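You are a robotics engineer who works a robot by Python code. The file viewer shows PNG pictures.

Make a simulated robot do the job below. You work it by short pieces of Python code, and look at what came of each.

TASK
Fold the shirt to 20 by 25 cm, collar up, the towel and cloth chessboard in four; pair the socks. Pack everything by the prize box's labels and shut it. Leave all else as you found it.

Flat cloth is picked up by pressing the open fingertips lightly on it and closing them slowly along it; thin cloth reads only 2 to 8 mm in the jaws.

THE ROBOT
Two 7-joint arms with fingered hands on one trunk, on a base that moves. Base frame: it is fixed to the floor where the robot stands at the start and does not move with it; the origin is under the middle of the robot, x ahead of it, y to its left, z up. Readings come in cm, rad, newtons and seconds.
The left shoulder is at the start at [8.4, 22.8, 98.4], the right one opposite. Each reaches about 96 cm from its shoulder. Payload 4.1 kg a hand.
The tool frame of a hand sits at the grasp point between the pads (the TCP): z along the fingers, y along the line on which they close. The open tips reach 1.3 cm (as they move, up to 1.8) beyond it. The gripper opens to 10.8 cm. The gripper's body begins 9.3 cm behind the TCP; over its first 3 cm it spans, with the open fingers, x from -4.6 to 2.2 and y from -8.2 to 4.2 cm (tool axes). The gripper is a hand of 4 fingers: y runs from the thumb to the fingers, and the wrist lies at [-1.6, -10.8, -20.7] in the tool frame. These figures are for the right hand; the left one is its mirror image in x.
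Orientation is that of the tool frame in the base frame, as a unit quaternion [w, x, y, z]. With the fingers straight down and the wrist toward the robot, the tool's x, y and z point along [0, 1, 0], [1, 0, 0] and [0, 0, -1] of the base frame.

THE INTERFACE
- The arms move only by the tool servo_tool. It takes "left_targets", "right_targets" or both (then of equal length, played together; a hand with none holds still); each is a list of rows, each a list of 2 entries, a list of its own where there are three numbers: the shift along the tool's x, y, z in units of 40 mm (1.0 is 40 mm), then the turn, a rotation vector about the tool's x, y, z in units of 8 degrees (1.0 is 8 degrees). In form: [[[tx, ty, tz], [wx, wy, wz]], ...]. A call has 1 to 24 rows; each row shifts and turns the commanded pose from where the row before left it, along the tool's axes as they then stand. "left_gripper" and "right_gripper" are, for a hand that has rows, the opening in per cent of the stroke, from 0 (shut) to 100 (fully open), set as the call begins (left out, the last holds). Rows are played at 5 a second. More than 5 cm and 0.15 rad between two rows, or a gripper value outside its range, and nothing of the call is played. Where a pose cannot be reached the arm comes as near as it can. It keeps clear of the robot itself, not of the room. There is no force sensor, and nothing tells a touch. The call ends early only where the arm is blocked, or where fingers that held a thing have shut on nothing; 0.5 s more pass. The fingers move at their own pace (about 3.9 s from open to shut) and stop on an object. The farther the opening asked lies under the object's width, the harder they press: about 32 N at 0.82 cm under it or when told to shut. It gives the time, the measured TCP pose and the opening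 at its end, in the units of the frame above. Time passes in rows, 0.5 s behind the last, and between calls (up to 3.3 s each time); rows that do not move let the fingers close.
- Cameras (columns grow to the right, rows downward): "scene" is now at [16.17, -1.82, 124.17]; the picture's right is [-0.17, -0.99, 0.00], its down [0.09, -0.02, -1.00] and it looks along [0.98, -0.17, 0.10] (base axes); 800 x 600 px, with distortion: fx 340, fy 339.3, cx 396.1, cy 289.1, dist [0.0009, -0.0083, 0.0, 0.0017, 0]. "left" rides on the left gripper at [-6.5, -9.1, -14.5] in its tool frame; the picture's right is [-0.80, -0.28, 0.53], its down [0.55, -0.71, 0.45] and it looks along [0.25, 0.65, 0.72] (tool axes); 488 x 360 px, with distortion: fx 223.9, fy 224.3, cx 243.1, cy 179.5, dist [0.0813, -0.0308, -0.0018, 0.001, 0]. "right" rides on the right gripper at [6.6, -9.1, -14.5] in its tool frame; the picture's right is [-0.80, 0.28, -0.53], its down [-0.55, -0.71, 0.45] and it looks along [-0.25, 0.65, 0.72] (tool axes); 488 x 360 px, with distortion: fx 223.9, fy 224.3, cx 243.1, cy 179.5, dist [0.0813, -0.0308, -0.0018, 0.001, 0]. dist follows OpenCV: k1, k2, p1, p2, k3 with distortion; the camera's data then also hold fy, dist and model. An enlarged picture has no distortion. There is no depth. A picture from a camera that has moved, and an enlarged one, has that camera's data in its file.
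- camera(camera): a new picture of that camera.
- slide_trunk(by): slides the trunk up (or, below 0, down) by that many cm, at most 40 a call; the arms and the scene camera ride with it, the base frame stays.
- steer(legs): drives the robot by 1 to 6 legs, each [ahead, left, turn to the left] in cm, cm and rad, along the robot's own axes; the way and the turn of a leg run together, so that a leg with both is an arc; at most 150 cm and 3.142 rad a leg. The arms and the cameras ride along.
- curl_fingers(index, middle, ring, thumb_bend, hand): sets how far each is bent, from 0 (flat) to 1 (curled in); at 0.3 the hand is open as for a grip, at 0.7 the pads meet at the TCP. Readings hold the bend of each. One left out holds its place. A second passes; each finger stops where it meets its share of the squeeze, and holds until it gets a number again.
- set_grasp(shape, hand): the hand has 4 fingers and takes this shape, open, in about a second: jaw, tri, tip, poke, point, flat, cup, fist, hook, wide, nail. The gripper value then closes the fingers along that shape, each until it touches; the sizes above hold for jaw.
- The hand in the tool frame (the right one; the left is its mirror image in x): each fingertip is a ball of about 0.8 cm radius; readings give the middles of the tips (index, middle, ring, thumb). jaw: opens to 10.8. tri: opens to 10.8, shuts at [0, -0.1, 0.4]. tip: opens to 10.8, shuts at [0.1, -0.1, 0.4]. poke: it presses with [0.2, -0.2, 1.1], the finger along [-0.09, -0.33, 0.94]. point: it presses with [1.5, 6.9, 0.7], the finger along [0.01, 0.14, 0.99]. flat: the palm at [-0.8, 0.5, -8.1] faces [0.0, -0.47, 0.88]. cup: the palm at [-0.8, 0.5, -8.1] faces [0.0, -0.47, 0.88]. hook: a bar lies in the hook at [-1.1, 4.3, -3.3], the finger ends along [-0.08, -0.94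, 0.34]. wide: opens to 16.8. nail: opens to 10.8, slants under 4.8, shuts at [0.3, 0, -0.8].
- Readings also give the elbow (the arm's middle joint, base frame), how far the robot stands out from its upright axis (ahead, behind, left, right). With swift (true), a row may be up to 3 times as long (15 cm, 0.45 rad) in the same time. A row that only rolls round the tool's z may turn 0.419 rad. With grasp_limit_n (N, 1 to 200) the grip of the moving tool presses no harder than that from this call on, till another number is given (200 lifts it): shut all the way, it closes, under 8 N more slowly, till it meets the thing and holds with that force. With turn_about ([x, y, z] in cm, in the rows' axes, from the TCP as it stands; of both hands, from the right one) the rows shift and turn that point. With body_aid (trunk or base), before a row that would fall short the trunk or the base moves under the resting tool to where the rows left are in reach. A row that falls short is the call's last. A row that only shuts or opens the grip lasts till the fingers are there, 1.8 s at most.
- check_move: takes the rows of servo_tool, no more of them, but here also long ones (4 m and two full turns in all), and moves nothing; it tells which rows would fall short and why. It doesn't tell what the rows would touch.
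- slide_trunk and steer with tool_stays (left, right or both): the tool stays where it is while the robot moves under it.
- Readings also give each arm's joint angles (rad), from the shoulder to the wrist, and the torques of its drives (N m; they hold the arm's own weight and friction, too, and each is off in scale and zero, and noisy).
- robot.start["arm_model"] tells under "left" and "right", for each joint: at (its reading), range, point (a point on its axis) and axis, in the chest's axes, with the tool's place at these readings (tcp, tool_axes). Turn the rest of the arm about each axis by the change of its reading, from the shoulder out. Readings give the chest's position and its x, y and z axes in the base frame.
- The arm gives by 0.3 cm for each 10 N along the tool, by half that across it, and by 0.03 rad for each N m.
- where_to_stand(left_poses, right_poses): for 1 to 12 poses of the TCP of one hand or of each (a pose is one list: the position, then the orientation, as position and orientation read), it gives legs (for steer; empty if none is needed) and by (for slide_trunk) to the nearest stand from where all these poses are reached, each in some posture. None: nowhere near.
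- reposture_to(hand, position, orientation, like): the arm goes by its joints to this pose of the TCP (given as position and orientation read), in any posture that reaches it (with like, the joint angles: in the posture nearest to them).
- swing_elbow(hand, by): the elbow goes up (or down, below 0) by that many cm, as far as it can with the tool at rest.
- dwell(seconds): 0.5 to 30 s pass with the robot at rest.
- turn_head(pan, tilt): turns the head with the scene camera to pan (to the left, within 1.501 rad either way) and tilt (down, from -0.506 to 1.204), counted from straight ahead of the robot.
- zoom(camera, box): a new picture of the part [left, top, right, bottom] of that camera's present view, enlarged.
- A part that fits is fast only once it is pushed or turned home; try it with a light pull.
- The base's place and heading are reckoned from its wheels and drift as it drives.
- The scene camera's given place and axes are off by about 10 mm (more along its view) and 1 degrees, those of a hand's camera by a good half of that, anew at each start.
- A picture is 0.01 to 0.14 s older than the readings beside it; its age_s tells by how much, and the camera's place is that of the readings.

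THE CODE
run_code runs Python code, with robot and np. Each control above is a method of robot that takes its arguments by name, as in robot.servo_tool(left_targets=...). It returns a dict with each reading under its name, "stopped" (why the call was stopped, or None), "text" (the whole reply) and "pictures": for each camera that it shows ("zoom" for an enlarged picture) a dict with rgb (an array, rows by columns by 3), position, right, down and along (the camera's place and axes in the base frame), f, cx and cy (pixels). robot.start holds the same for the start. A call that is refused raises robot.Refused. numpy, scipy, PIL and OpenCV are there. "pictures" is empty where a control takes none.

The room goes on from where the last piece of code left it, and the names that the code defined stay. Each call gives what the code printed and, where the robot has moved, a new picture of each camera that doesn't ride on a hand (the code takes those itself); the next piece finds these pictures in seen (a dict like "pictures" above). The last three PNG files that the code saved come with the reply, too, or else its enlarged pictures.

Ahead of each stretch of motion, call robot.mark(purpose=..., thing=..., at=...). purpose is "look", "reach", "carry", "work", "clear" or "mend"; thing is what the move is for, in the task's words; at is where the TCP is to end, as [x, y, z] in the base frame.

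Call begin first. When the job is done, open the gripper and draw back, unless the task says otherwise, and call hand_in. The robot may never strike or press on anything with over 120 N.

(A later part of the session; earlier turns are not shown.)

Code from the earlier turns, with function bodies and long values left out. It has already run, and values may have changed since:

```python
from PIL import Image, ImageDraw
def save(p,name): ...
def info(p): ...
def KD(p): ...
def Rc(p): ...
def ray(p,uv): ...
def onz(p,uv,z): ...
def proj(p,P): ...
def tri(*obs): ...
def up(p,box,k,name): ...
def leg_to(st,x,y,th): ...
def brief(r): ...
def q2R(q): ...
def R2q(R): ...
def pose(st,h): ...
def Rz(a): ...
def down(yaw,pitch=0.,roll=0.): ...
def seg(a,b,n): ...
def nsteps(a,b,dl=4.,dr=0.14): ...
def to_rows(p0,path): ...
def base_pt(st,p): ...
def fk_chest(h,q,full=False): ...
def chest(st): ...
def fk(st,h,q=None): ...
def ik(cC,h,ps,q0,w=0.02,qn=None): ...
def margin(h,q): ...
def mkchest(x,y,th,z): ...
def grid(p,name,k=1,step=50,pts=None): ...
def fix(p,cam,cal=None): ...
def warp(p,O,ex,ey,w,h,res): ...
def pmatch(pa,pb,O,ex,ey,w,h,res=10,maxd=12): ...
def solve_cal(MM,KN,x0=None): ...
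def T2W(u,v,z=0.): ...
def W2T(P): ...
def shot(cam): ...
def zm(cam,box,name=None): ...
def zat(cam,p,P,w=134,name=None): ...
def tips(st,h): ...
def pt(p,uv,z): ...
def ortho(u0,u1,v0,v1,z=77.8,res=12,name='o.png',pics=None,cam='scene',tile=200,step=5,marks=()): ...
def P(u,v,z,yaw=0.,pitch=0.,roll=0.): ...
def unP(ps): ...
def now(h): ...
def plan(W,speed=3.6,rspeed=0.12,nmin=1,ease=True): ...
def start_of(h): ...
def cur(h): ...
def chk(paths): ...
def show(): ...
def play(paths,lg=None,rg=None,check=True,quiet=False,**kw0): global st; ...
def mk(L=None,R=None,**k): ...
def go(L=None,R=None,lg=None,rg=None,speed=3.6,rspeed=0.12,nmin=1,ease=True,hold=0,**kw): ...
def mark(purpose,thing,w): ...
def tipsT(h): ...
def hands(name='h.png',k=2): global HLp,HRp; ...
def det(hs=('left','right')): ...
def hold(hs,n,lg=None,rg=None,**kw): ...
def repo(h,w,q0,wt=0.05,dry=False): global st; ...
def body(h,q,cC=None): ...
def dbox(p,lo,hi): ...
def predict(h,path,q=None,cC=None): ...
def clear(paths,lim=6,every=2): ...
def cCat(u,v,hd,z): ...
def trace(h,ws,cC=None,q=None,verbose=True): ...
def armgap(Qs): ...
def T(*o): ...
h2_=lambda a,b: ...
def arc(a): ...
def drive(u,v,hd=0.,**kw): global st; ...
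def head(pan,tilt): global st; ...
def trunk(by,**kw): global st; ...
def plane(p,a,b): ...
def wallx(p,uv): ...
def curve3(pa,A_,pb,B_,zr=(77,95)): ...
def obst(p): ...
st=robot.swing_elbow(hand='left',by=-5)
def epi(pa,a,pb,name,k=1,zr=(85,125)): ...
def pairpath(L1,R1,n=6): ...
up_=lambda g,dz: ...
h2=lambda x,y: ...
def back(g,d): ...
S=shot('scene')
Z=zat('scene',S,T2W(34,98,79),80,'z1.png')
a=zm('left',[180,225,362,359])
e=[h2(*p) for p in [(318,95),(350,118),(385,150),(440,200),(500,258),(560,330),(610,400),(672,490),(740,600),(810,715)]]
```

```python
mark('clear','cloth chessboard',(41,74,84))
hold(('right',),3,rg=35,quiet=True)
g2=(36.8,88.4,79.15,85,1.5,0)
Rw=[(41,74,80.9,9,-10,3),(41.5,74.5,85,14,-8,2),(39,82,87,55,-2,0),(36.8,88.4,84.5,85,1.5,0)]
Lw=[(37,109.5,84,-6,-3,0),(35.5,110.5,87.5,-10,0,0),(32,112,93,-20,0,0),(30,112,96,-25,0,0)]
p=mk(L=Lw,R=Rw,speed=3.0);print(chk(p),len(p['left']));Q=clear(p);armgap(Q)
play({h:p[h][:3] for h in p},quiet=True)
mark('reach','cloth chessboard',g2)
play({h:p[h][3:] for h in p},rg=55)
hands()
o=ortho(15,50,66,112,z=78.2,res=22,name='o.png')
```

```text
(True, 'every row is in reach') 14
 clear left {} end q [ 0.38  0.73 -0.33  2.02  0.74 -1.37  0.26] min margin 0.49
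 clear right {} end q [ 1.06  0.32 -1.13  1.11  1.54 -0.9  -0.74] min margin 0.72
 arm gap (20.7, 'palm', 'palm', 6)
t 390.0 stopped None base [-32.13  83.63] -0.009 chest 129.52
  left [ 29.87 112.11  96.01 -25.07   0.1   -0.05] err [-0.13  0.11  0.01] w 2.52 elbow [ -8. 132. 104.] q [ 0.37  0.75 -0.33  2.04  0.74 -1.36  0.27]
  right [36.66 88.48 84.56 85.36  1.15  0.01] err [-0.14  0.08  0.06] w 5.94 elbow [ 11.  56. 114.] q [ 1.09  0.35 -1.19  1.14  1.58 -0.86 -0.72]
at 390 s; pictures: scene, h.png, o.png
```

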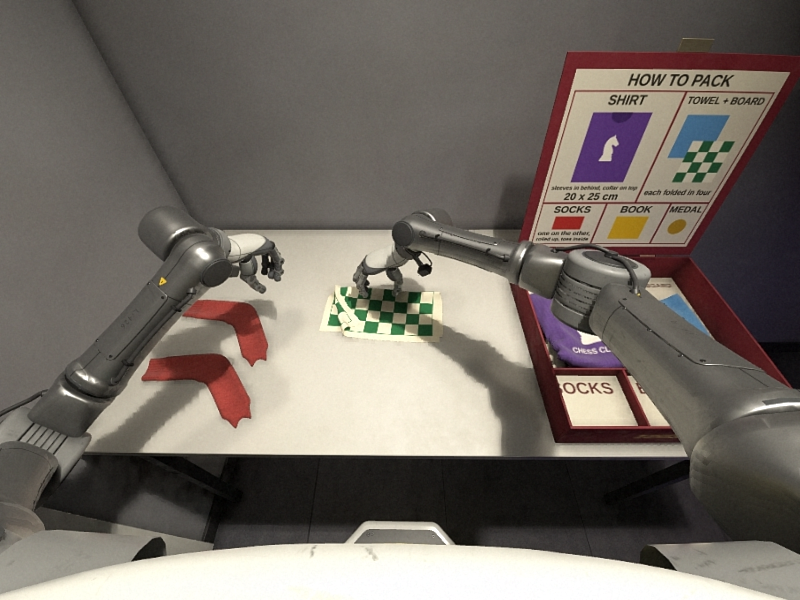

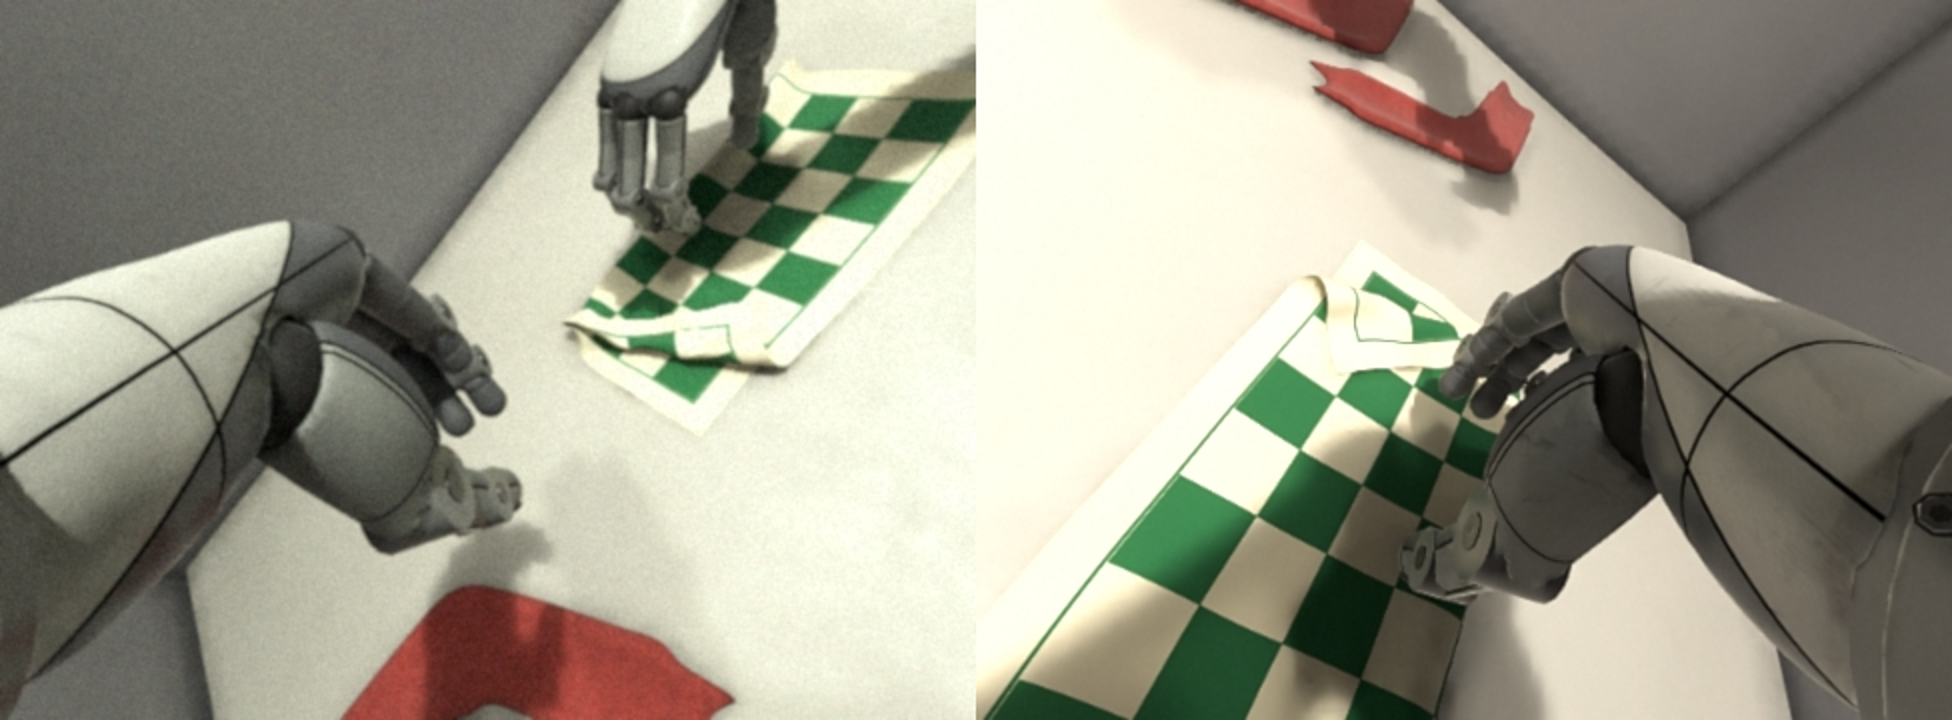

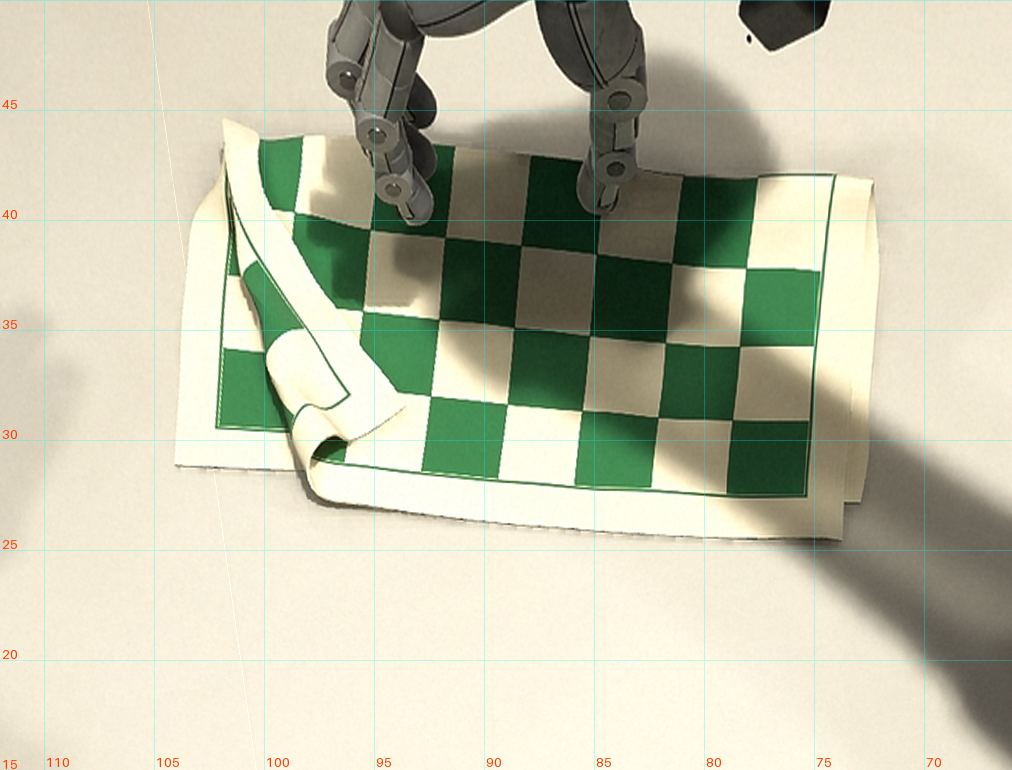

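```python
g2=(35.7,88.35,79.1,85,1.5,0)
go(R=[up_(g2,1.6),g2],speed=1.3,quiet=True)
print(now('right'),st['right_width'],tipsT('right'))
pp={'right':[P(*back(g2,0.25*min(k,9))) for k in range(1,10)]}
play(pp,rg=13,check=False,quiet=True)
print(now('right'),st['right_width'],tipsT('right'))
hands()
S=shot('scene');Z=zat('scene',S,T2W(33,87,79),150,'z1.png')
```

```text
[35.55 88.44 79.45 85.25  1.05 -0.11] 6.03 [[34.98 92.14 79.09]
 [36.76 92.14 79.12]
 [38.67 92.   79.53]
 [35.57 84.63 79.14]]
[35.43 86.14 79.33 85.24  1.26  0.03] 0.63 [[34.66 86.86 78.97]
 [36.47 86.76 79.02]
 [38.21 86.24 79.29]
 [35.27 85.24 79.12]]
at 394 s; pictures: scene, h.png, z1.png
```

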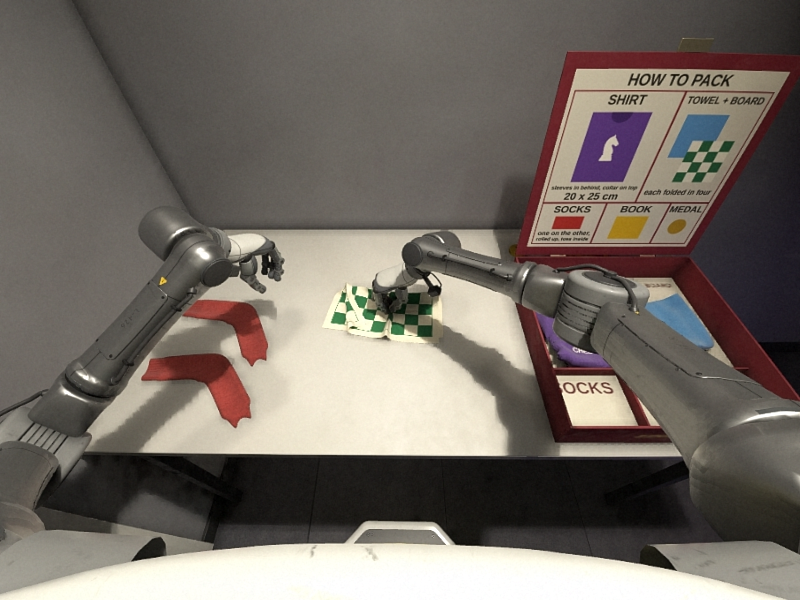

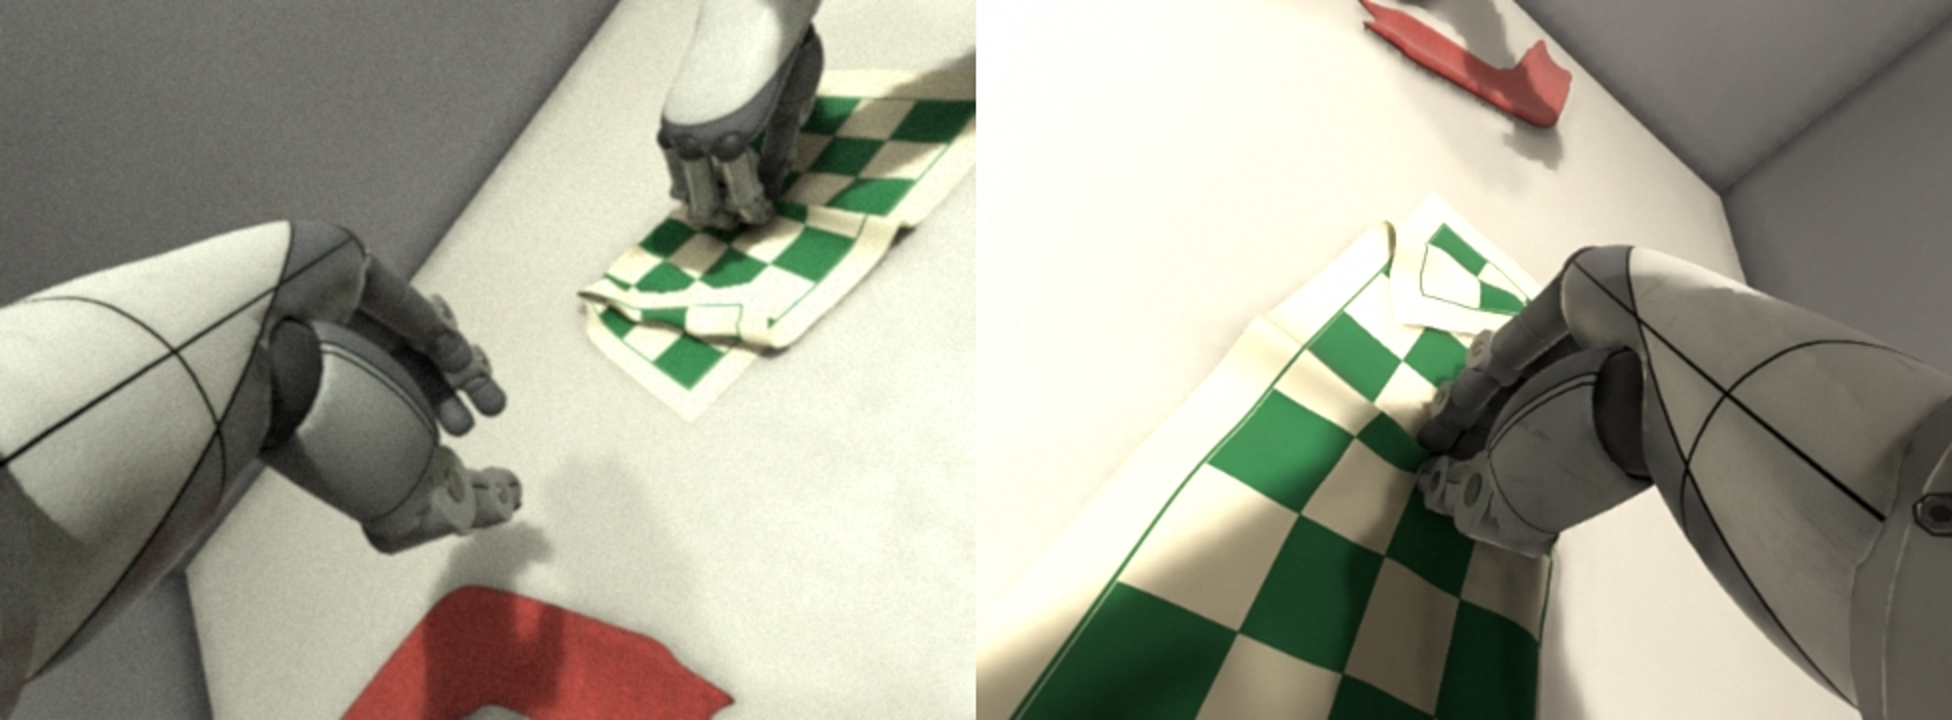

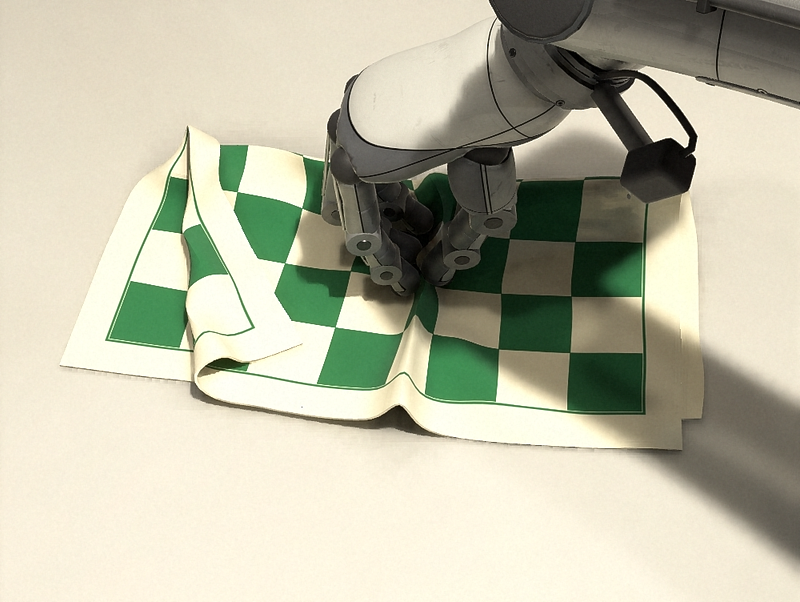

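```python
for n,uv,z in [('c3|4 r7/8',(335,327),78.2),('c3|4 r6/7',(346,270),78.2),('centre r7/8',(403,335),78.4),('centre line',(386,382),78.4),('c5|6 r7/8',(434,338),78.3),('c5|6 r6/7',(447,290),78.2),('c6|7',(501,295),78.2),('crest',(416,316),79.3),('D',(61,365),77.8),('A',(303,344),78.5)]:
    print(n,pt(Z,uv,z).round(1))
```

```text
c3|4 r7/8 [32.1 90.3 78.2]
c3|4 r6/7 [35.6 89.9 78.2]
centre r7/8 [31.5 87.  78.4]
centre line [28.8 87.7 78.4]
c5|6 r7/8 [31.4 85.4 78.3]
c5|6 r6/7 [34.4 84.8 78.2]
c6|7 [34.1 82.2 78.2]
crest [32.  86.3 79.3]
D [ 30.1 103.6  77.8]
A [30.9 91.8 78.5]
at 394 s; pictures: none, as the robot has not moved
```

```python
g2=(35.7,87.85,78.8,85,0.7,0)
mark('mend','cloth chessboard',g2)
c=cur('right')
go(R=[(c[0],c[1],80.5,85,1,0)],speed=1.5,quiet=True)
pp={'right':[P(35.5+0.02*k,c[1]+(87.85-c[1])*k/8,80.5+0.06*k,85,1,0) for k in range(1,9)]+[P(*up_(g2,1.2)),P(*up_(g2,0.5)),P(*g2)]}
play(pp,rg=55,check=False,quiet=True)
print(now('right'),st['right_width'],tipsT('right'))
pp={'right':[P(*back(g2,0.27*k)) for k in range(1,8)]}
play(pp,rg=24,check=False,quiet=True)
print(now('right'),st['right_width'],tipsT('right'))
hands()
S=shot('scene');Z=zat('scene',S,T2W(33,87,79),150,'z1.png')
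```

```text
[35.56 87.97 79.37 85.36  0.58 -0.05] 5.88 [[35.06 91.78 78.97]
 [36.91 91.64 78.98]
 [38.69 91.53 79.37]
 [35.69 84.18 79.  ]]
[35.38 86.18 79.22 85.25  0.92 -0.01] 1.53 [[34.69 87.31 79.02]
 [36.52 87.19 78.92]
 [38.25 86.91 79.28]
 [35.17 85.39 79.22]]
at 400 s; pictures: scene, h.png, z1.png
```

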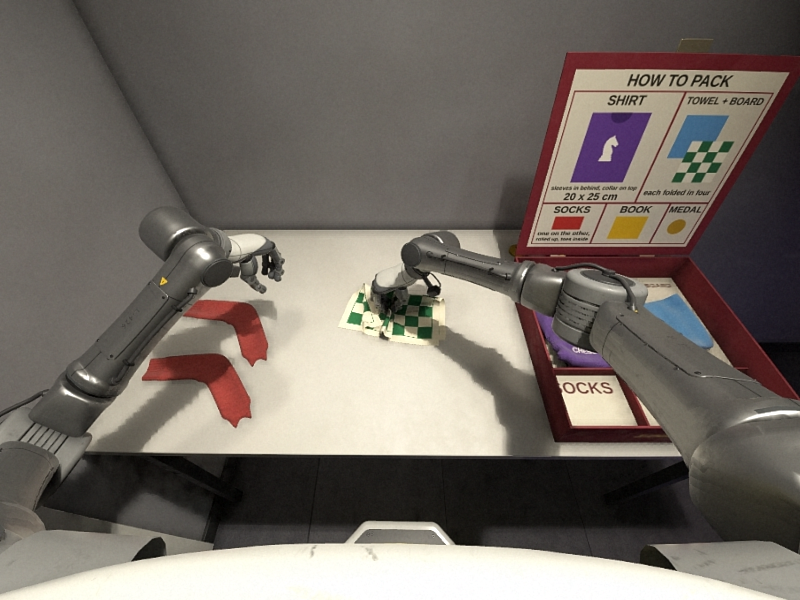

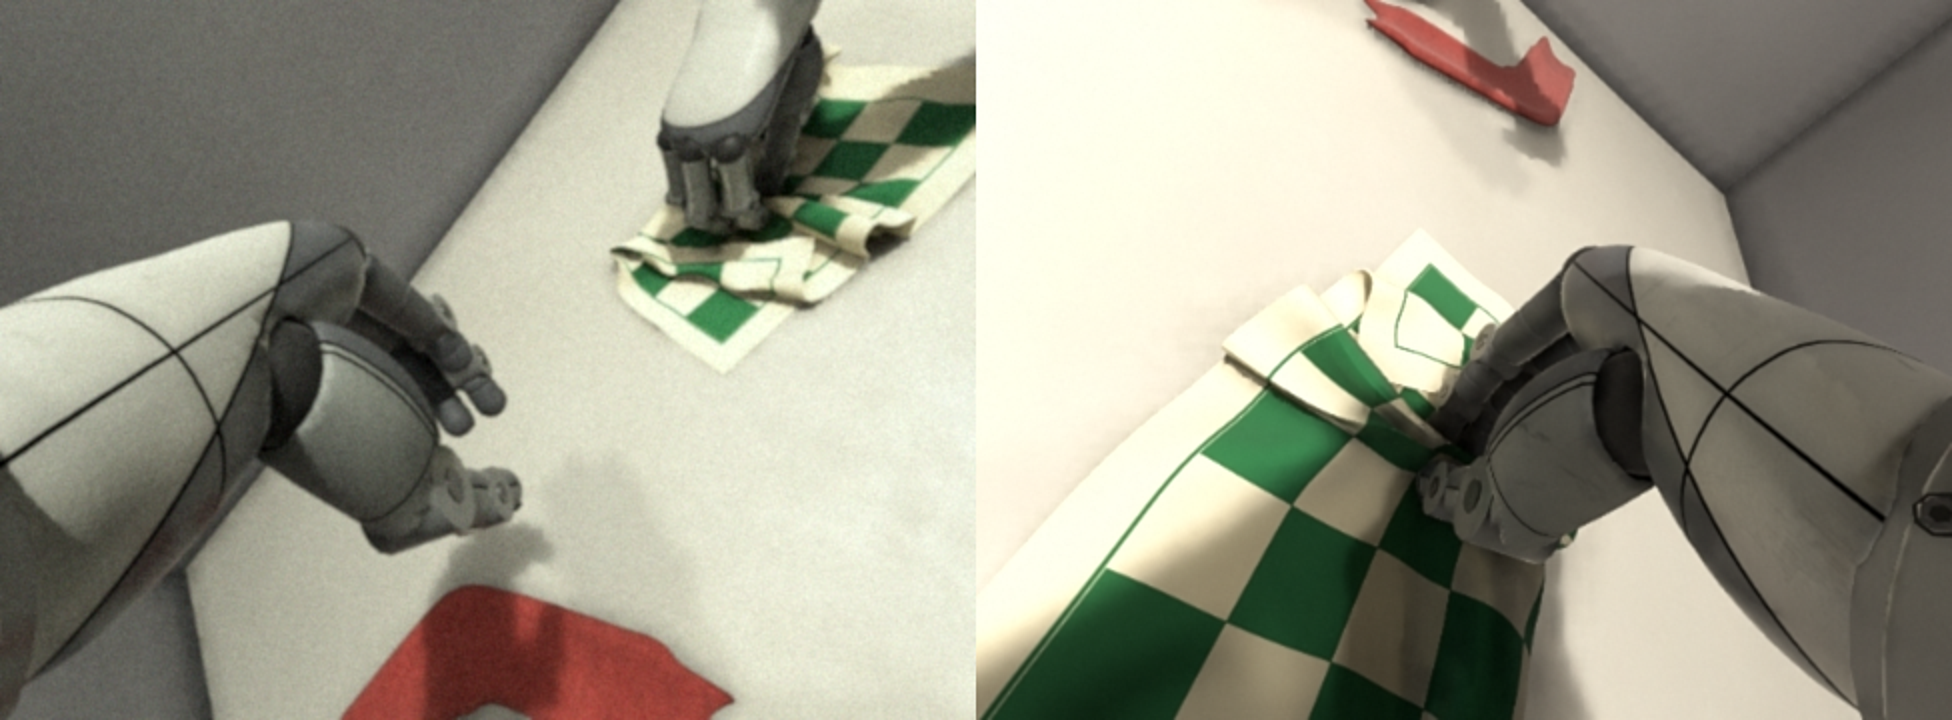

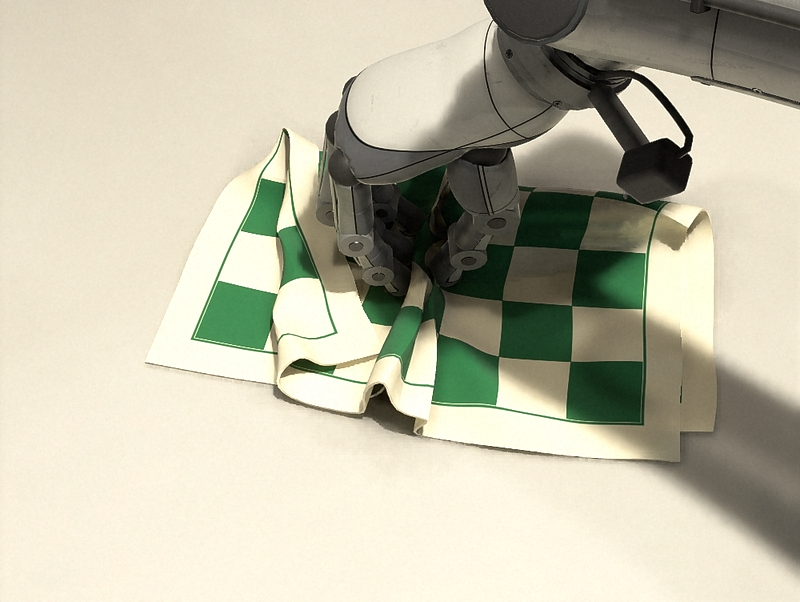

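```python
c=cur('right')
try: go(R=[(c[0],c[1]-0.4,79.05,85,0.7,0)],rg=0,hold=4,quiet=True)
except RuntimeError as e: print(e)
print(now('right'),st['right_width'],st['right_bend'])
c=cur('right')
mark('carry','cloth chessboard',(24,16,83))
p=mk(R=[(c[0],c[1],82,85,0.7,0),(35,85,92,80,0,0),(34,82,100,55,0,0),(33,76,104,8,5,0)],speed=2.6);print(chk(p));Q=clear(p)
p['right']+=[p['right'][-1]]*2
play(p)
hands()
S=shot('scene');Z=zat('scene',S,T2W(33,76,96),170,'z1.png')
```

```text
[35.39 85.67 79.38 85.25  0.81 -0.02] 0.29 [0.7, 0.7, 0.71, 0.67]
(True, 'every row is in reach')
 clear right {} end q [ 0.95  0.69 -1.03  2.03  0.5  -1.49  1.22] min margin 0.48
t 406.5 stopped None base [-32.13  83.63] -0.009 chest 129.58
  left [ 29.9  112.06  95.95 -25.07   0.05   0.1 ] err [-0.1   0.06 -0.05] w 2.52 elbow [ -8. 132. 104.] q [ 0.37  0.75 -0.34  2.04  0.74 -1.36  0.27]
  right [ 32.81  76.02 104.06   8.14   5.11  -0.08] err [-0.19  0.02  0.06] w 0.0 elbow [  8.  41. 118.] q [ 1.02  0.74 -1.11  2.06  0.53 -1.45  1.3 ]
at 407 s; pictures: scene, h.png, z1.png
```

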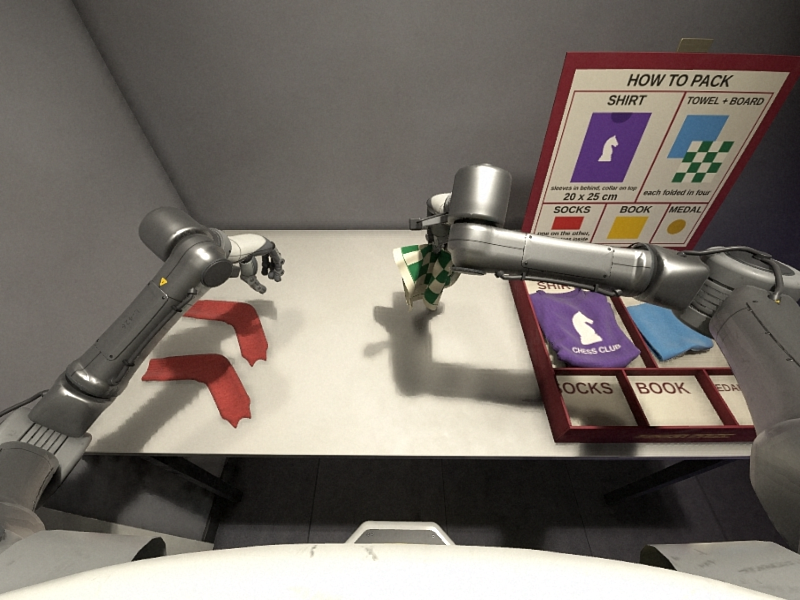

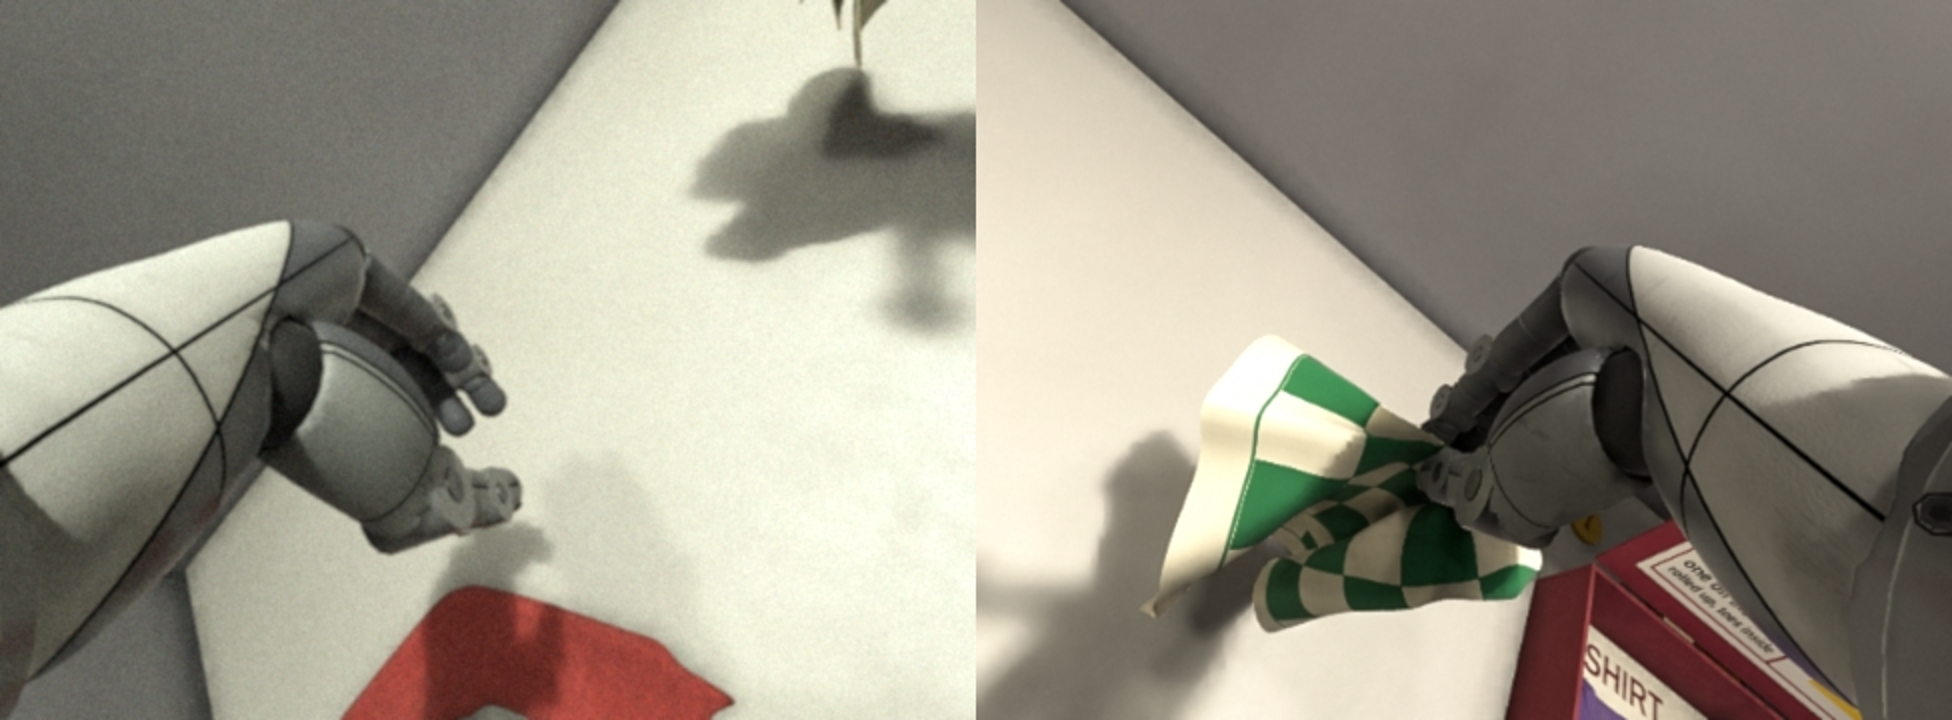

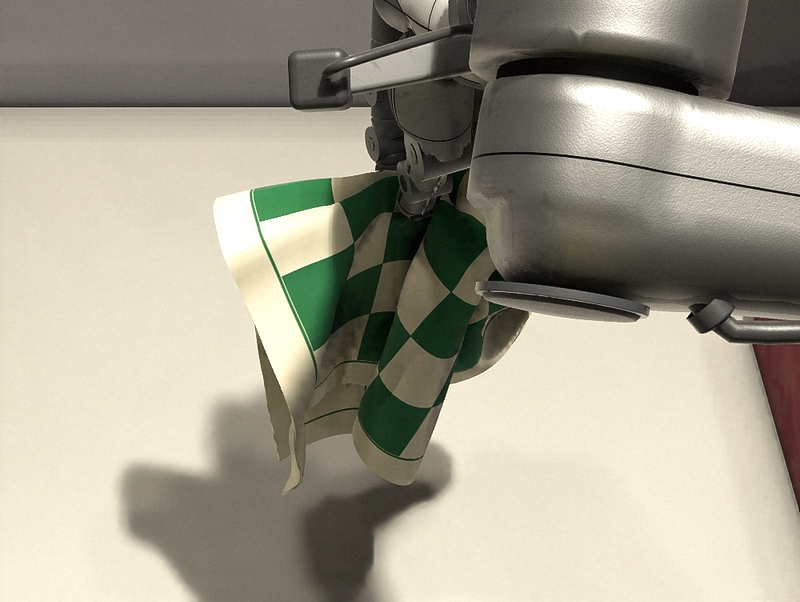

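```python
ZR=zm('right',[70,140,310,317]);Image.fromarray(ZR['rgb']).resize((1464,1080),Image.LANCZOS).save('z2.png')
S=shot('scene');Z=zat('scene',S,T2W(31,76,97),130,'z1.png')
print(tipsT('right'))
```

```text
[[ 33.3   76.97 103.6 ]
 [ 33.67  75.6  103.65]
 [ 33.33  73.24 104.07]
 [ 31.9   75.96 103.81]]
at 407 s; pictures: z2.png, z1.png
```

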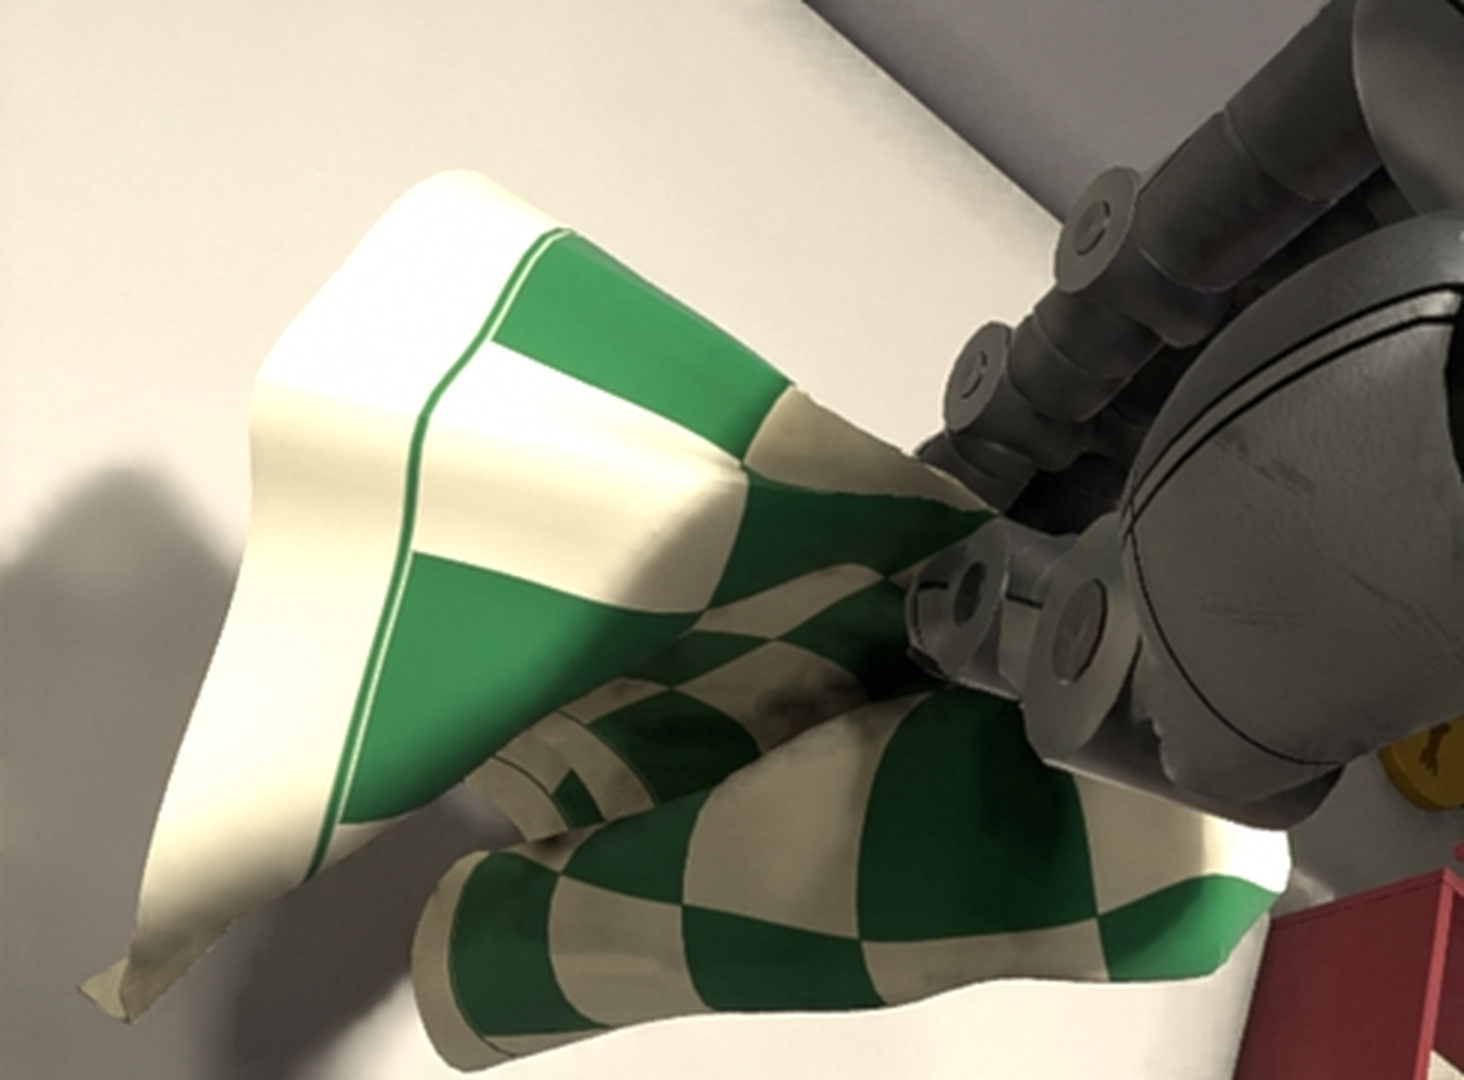

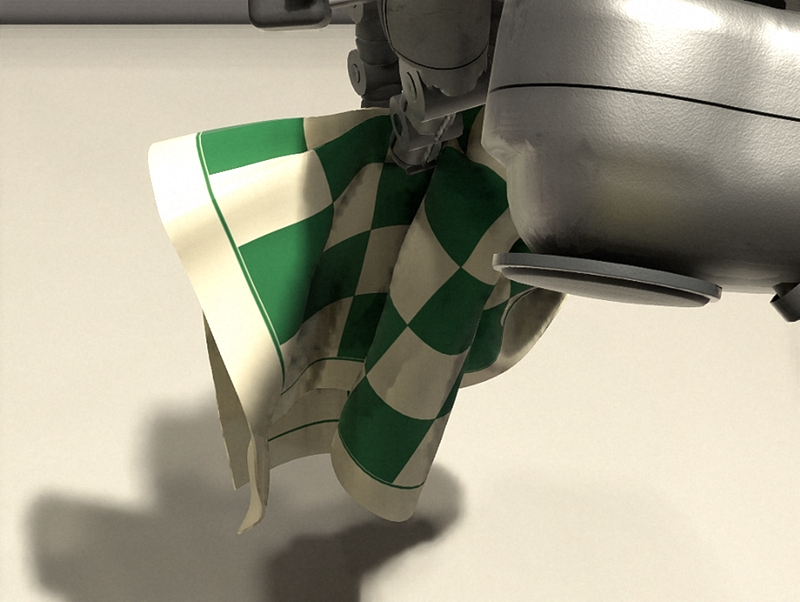

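```python
h3=lambda x,y:(x/3,y/3)
for n,a_,b_ in [('centre@line',(210,175),(491,340)),('centre r7/8',(314,150),(742,463)),('c5|6@line',(239,247),(413,552)),('c5|6 r7/8',(333,204),(706,610)),('c6|7@line',(283,344),(340,823)),('corner B',(238,533),(79,989)),('lobe v1',(461,266),(860,940)),('lobe v2',(408,324),(683,905)),('lobe v3',(366,375),(560,874)),('valley v',(371,230),(775,640)),('valley v2',(355,294),(672,689))]:
    print(n,T((Z,a_),(ZR,h3(*b_))))
e=[h3(*p) for p in [(500,183),(462,170),(420,182),(370,235),(310,310),(262,370),(250,430),(248,520),(232,620),(190,740),(150,860),(128,960)]]
r=curve3(Z,[(155,143),(148,158),(152,190),(165,228),(185,275),(205,320),(230,380),(250,430)],ZR,e,(85,110))
```

```text
centre@line (array([ 31.56,  82.77, 102.63]), array([0.01, 0.01]))
centre r7/8 (array([ 31.81,  79.4 , 103.52]), array([0.04, 0.04]))
c5|6@line (array([ 29.43,  81.79, 101.39]), array([0.03, 0.03]))
c5|6 r7/8 (array([ 30.68,  78.64, 102.16]), array([0.07, 0.07]))
c6|7@line (array([27.36, 80.34, 98.9 ]), array([0.01, 0.01]))
corner B (array([25.97, 81.65, 90.24]), array([0.07, 0.07]))
lobe v1 (array([ 29.03,  74.44, 100.96]), array([0.07, 0.07]))
lobe v2 (array([29.28, 75.91, 97.82]), array([0.07, 0.07]))
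lobe v3 (array([29.77, 77.11, 94.57]), array([0.07, 0.07]))
valley v (array([32.78, 77.04, 98.86]), array([0.08, 0.08]))
valley v2 (array([32.77, 77.43, 95.57]), array([0.06, 0.06]))
(155, 143) [array([ 33.6,  84.6, 102.1]), array([ 32.9,  84.6, 102.8])]
(148, 158) [array([35.8, 84.9, 99.5]), array([ 32.7,  84.9, 102.3])]
(152, 190) [array([ 31.5,  84.7, 102. ])]
(165, 228) [array([ 29.6,  84.3, 102.1])]
(185, 275) [array([ 29.1,  83.6, 100.4])]
(205, 320) [array([28.5, 82.9, 98.9])]
(230, 380) [array([26.9, 82.1, 97.6])]
(250, 430) [array([25.9, 81.4, 96.1])]
at 407 s; pictures: none, as the robot has not moved
```

```python
gl=(32.2,82.0,100.3,-10,0,-50)
Lw=[(31,101,104,-18,0,-25),(32.2,89,104,-10,0,-50),gl]
rw=[tuple(cur('right'))]*3
p=mk(L=Lw,R=rw,speed=3.0);print(chk(p),len(p['left']));Q=clear(p);armgap(Q)
for bv in (30,38,45):
    cC=cCat(-32,bv,0,129.5)
    print(bv)
    trace('left',[(34,bv-1,104,-10,0,-50),(38,22,104,-10,8,-40),(43,22,94,-10,15,-38),(34,22,87,-10,15,-38),(25,22,82.7,-10,12,-38)],cC,Q['left'][-1])
    trace('right',[(34,bv-11,104,8,5,0),(38,11.7,104,8,10,5),(43,11.7,94,8,15,8),(34,11.7,87,8,15,8),(25,11.7,82.7,8,12,8)],cC,Q['right'][-1])
```

```text
(True, 'every row is in reach') 13
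 clear left {} end q [ 0.47  0.2  -0.34  1.87  0.73 -1.19  0.82] min margin 0.48
 clear right {} end q [ 1.02  0.74 -1.11  2.04  0.53 -1.44  1.29] min margin 0.47
 arm gap (5.5, 'cam', 'cam', 6)
30
left err 0.00 margin 0.45 end q [ 0.16  0.05 -0.62  1.69  0.25 -0.73  0.64] elbow [-16.  54.  92.] {}
right err 0.00 margin 0.47 end q [ 0.32  0.83 -1.    1.94 -0.06 -0.84  1.29] elbow [-12. -20. 104.] {('thenar', 'box'): (2.9, 7)}
38
left err 0.00 margin 0.32 end q [ 0.22 -0.08 -0.7   1.53  0.08 -0.68  0.77] elbow [-14.  57.  93.] {('fore', 'box'): (3.0, 9)}
right err 0.00 margin 0.45 end q [ 0.21  0.94 -0.85  1.93  0.05 -0.69  1.17] elbow [-16. -15. 106.] {('thenar', 'box'): (2.9, 9)}
45
left err 0.00 margin 0.20 end q [ 0.28 -0.2  -0.74  1.35 -0.07 -0.62  0.89] elbow [-13.  59.  94.] {('fore', 'box'): (3.0, 10)}
right err 0.00 margin 0.44 end q [ 0.14  1.02 -0.74  1.88  0.19 -0.55  1.05] elbow [-18. -10. 108.] {('thenar', 'box'): (2.9, 10)}
at 407 s; pictures: scene
```

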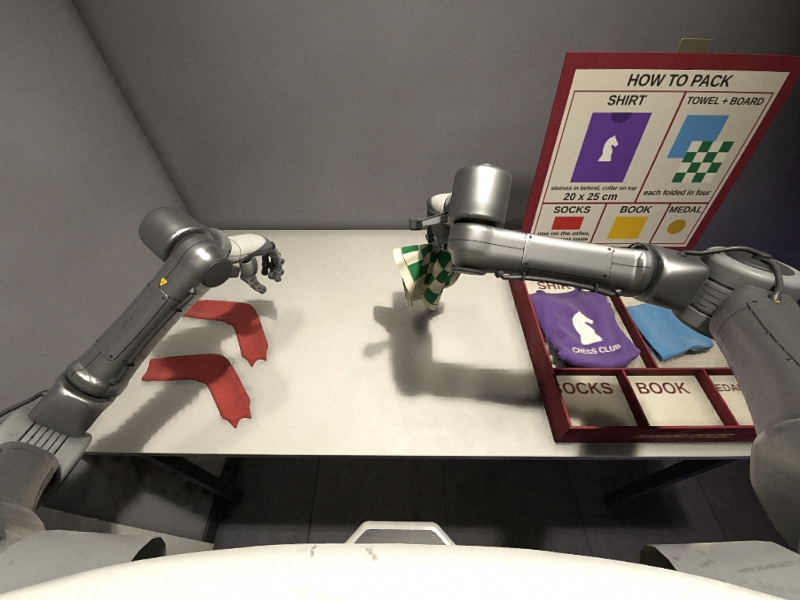

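```python
mark('reach','cloth chessboard',gl)
go(L=[(31,101,104,-18,0,-25),(32.2,90,104,-10,0,-50)],lg=75,speed=3.0)
hands()
a=zat('left',HLp,T2W(32,79,98),260,'z2.png');Image.fromarray(a['rgb']).resize((1464,1080),Image.LANCZOS).save('z2.png')
print(tipsT('left'))
```

```text
t 410.1 stopped None base [-32.13  83.63] -0.009 chest 129.58
  left [ 32.04  90.15 104.01 -10.17   0.06 -50.07] err [-0.16  0.15  0.01] w 8.08 elbow [ -4. 118.  99.] q [ 0.46  0.34 -0.21  1.97  0.91 -1.29  0.8 ]
  right [ 32.83  75.95 104.05   8.14   5.11  -0.08] err [-0.17 -0.05  0.05] w 0.0 elbow [  8.  41. 118.] q [ 1.02  0.74 -1.11  2.06  0.53 -1.45  1.3 ]
[[ 36.61  88.42 104.44]
 [ 36.81  89.68 103.09]
 [ 37.12  91.01 101.89]
 [ 27.36  91.04 103.42]]
at 410 s; pictures: scene, h.png, z2.png
```

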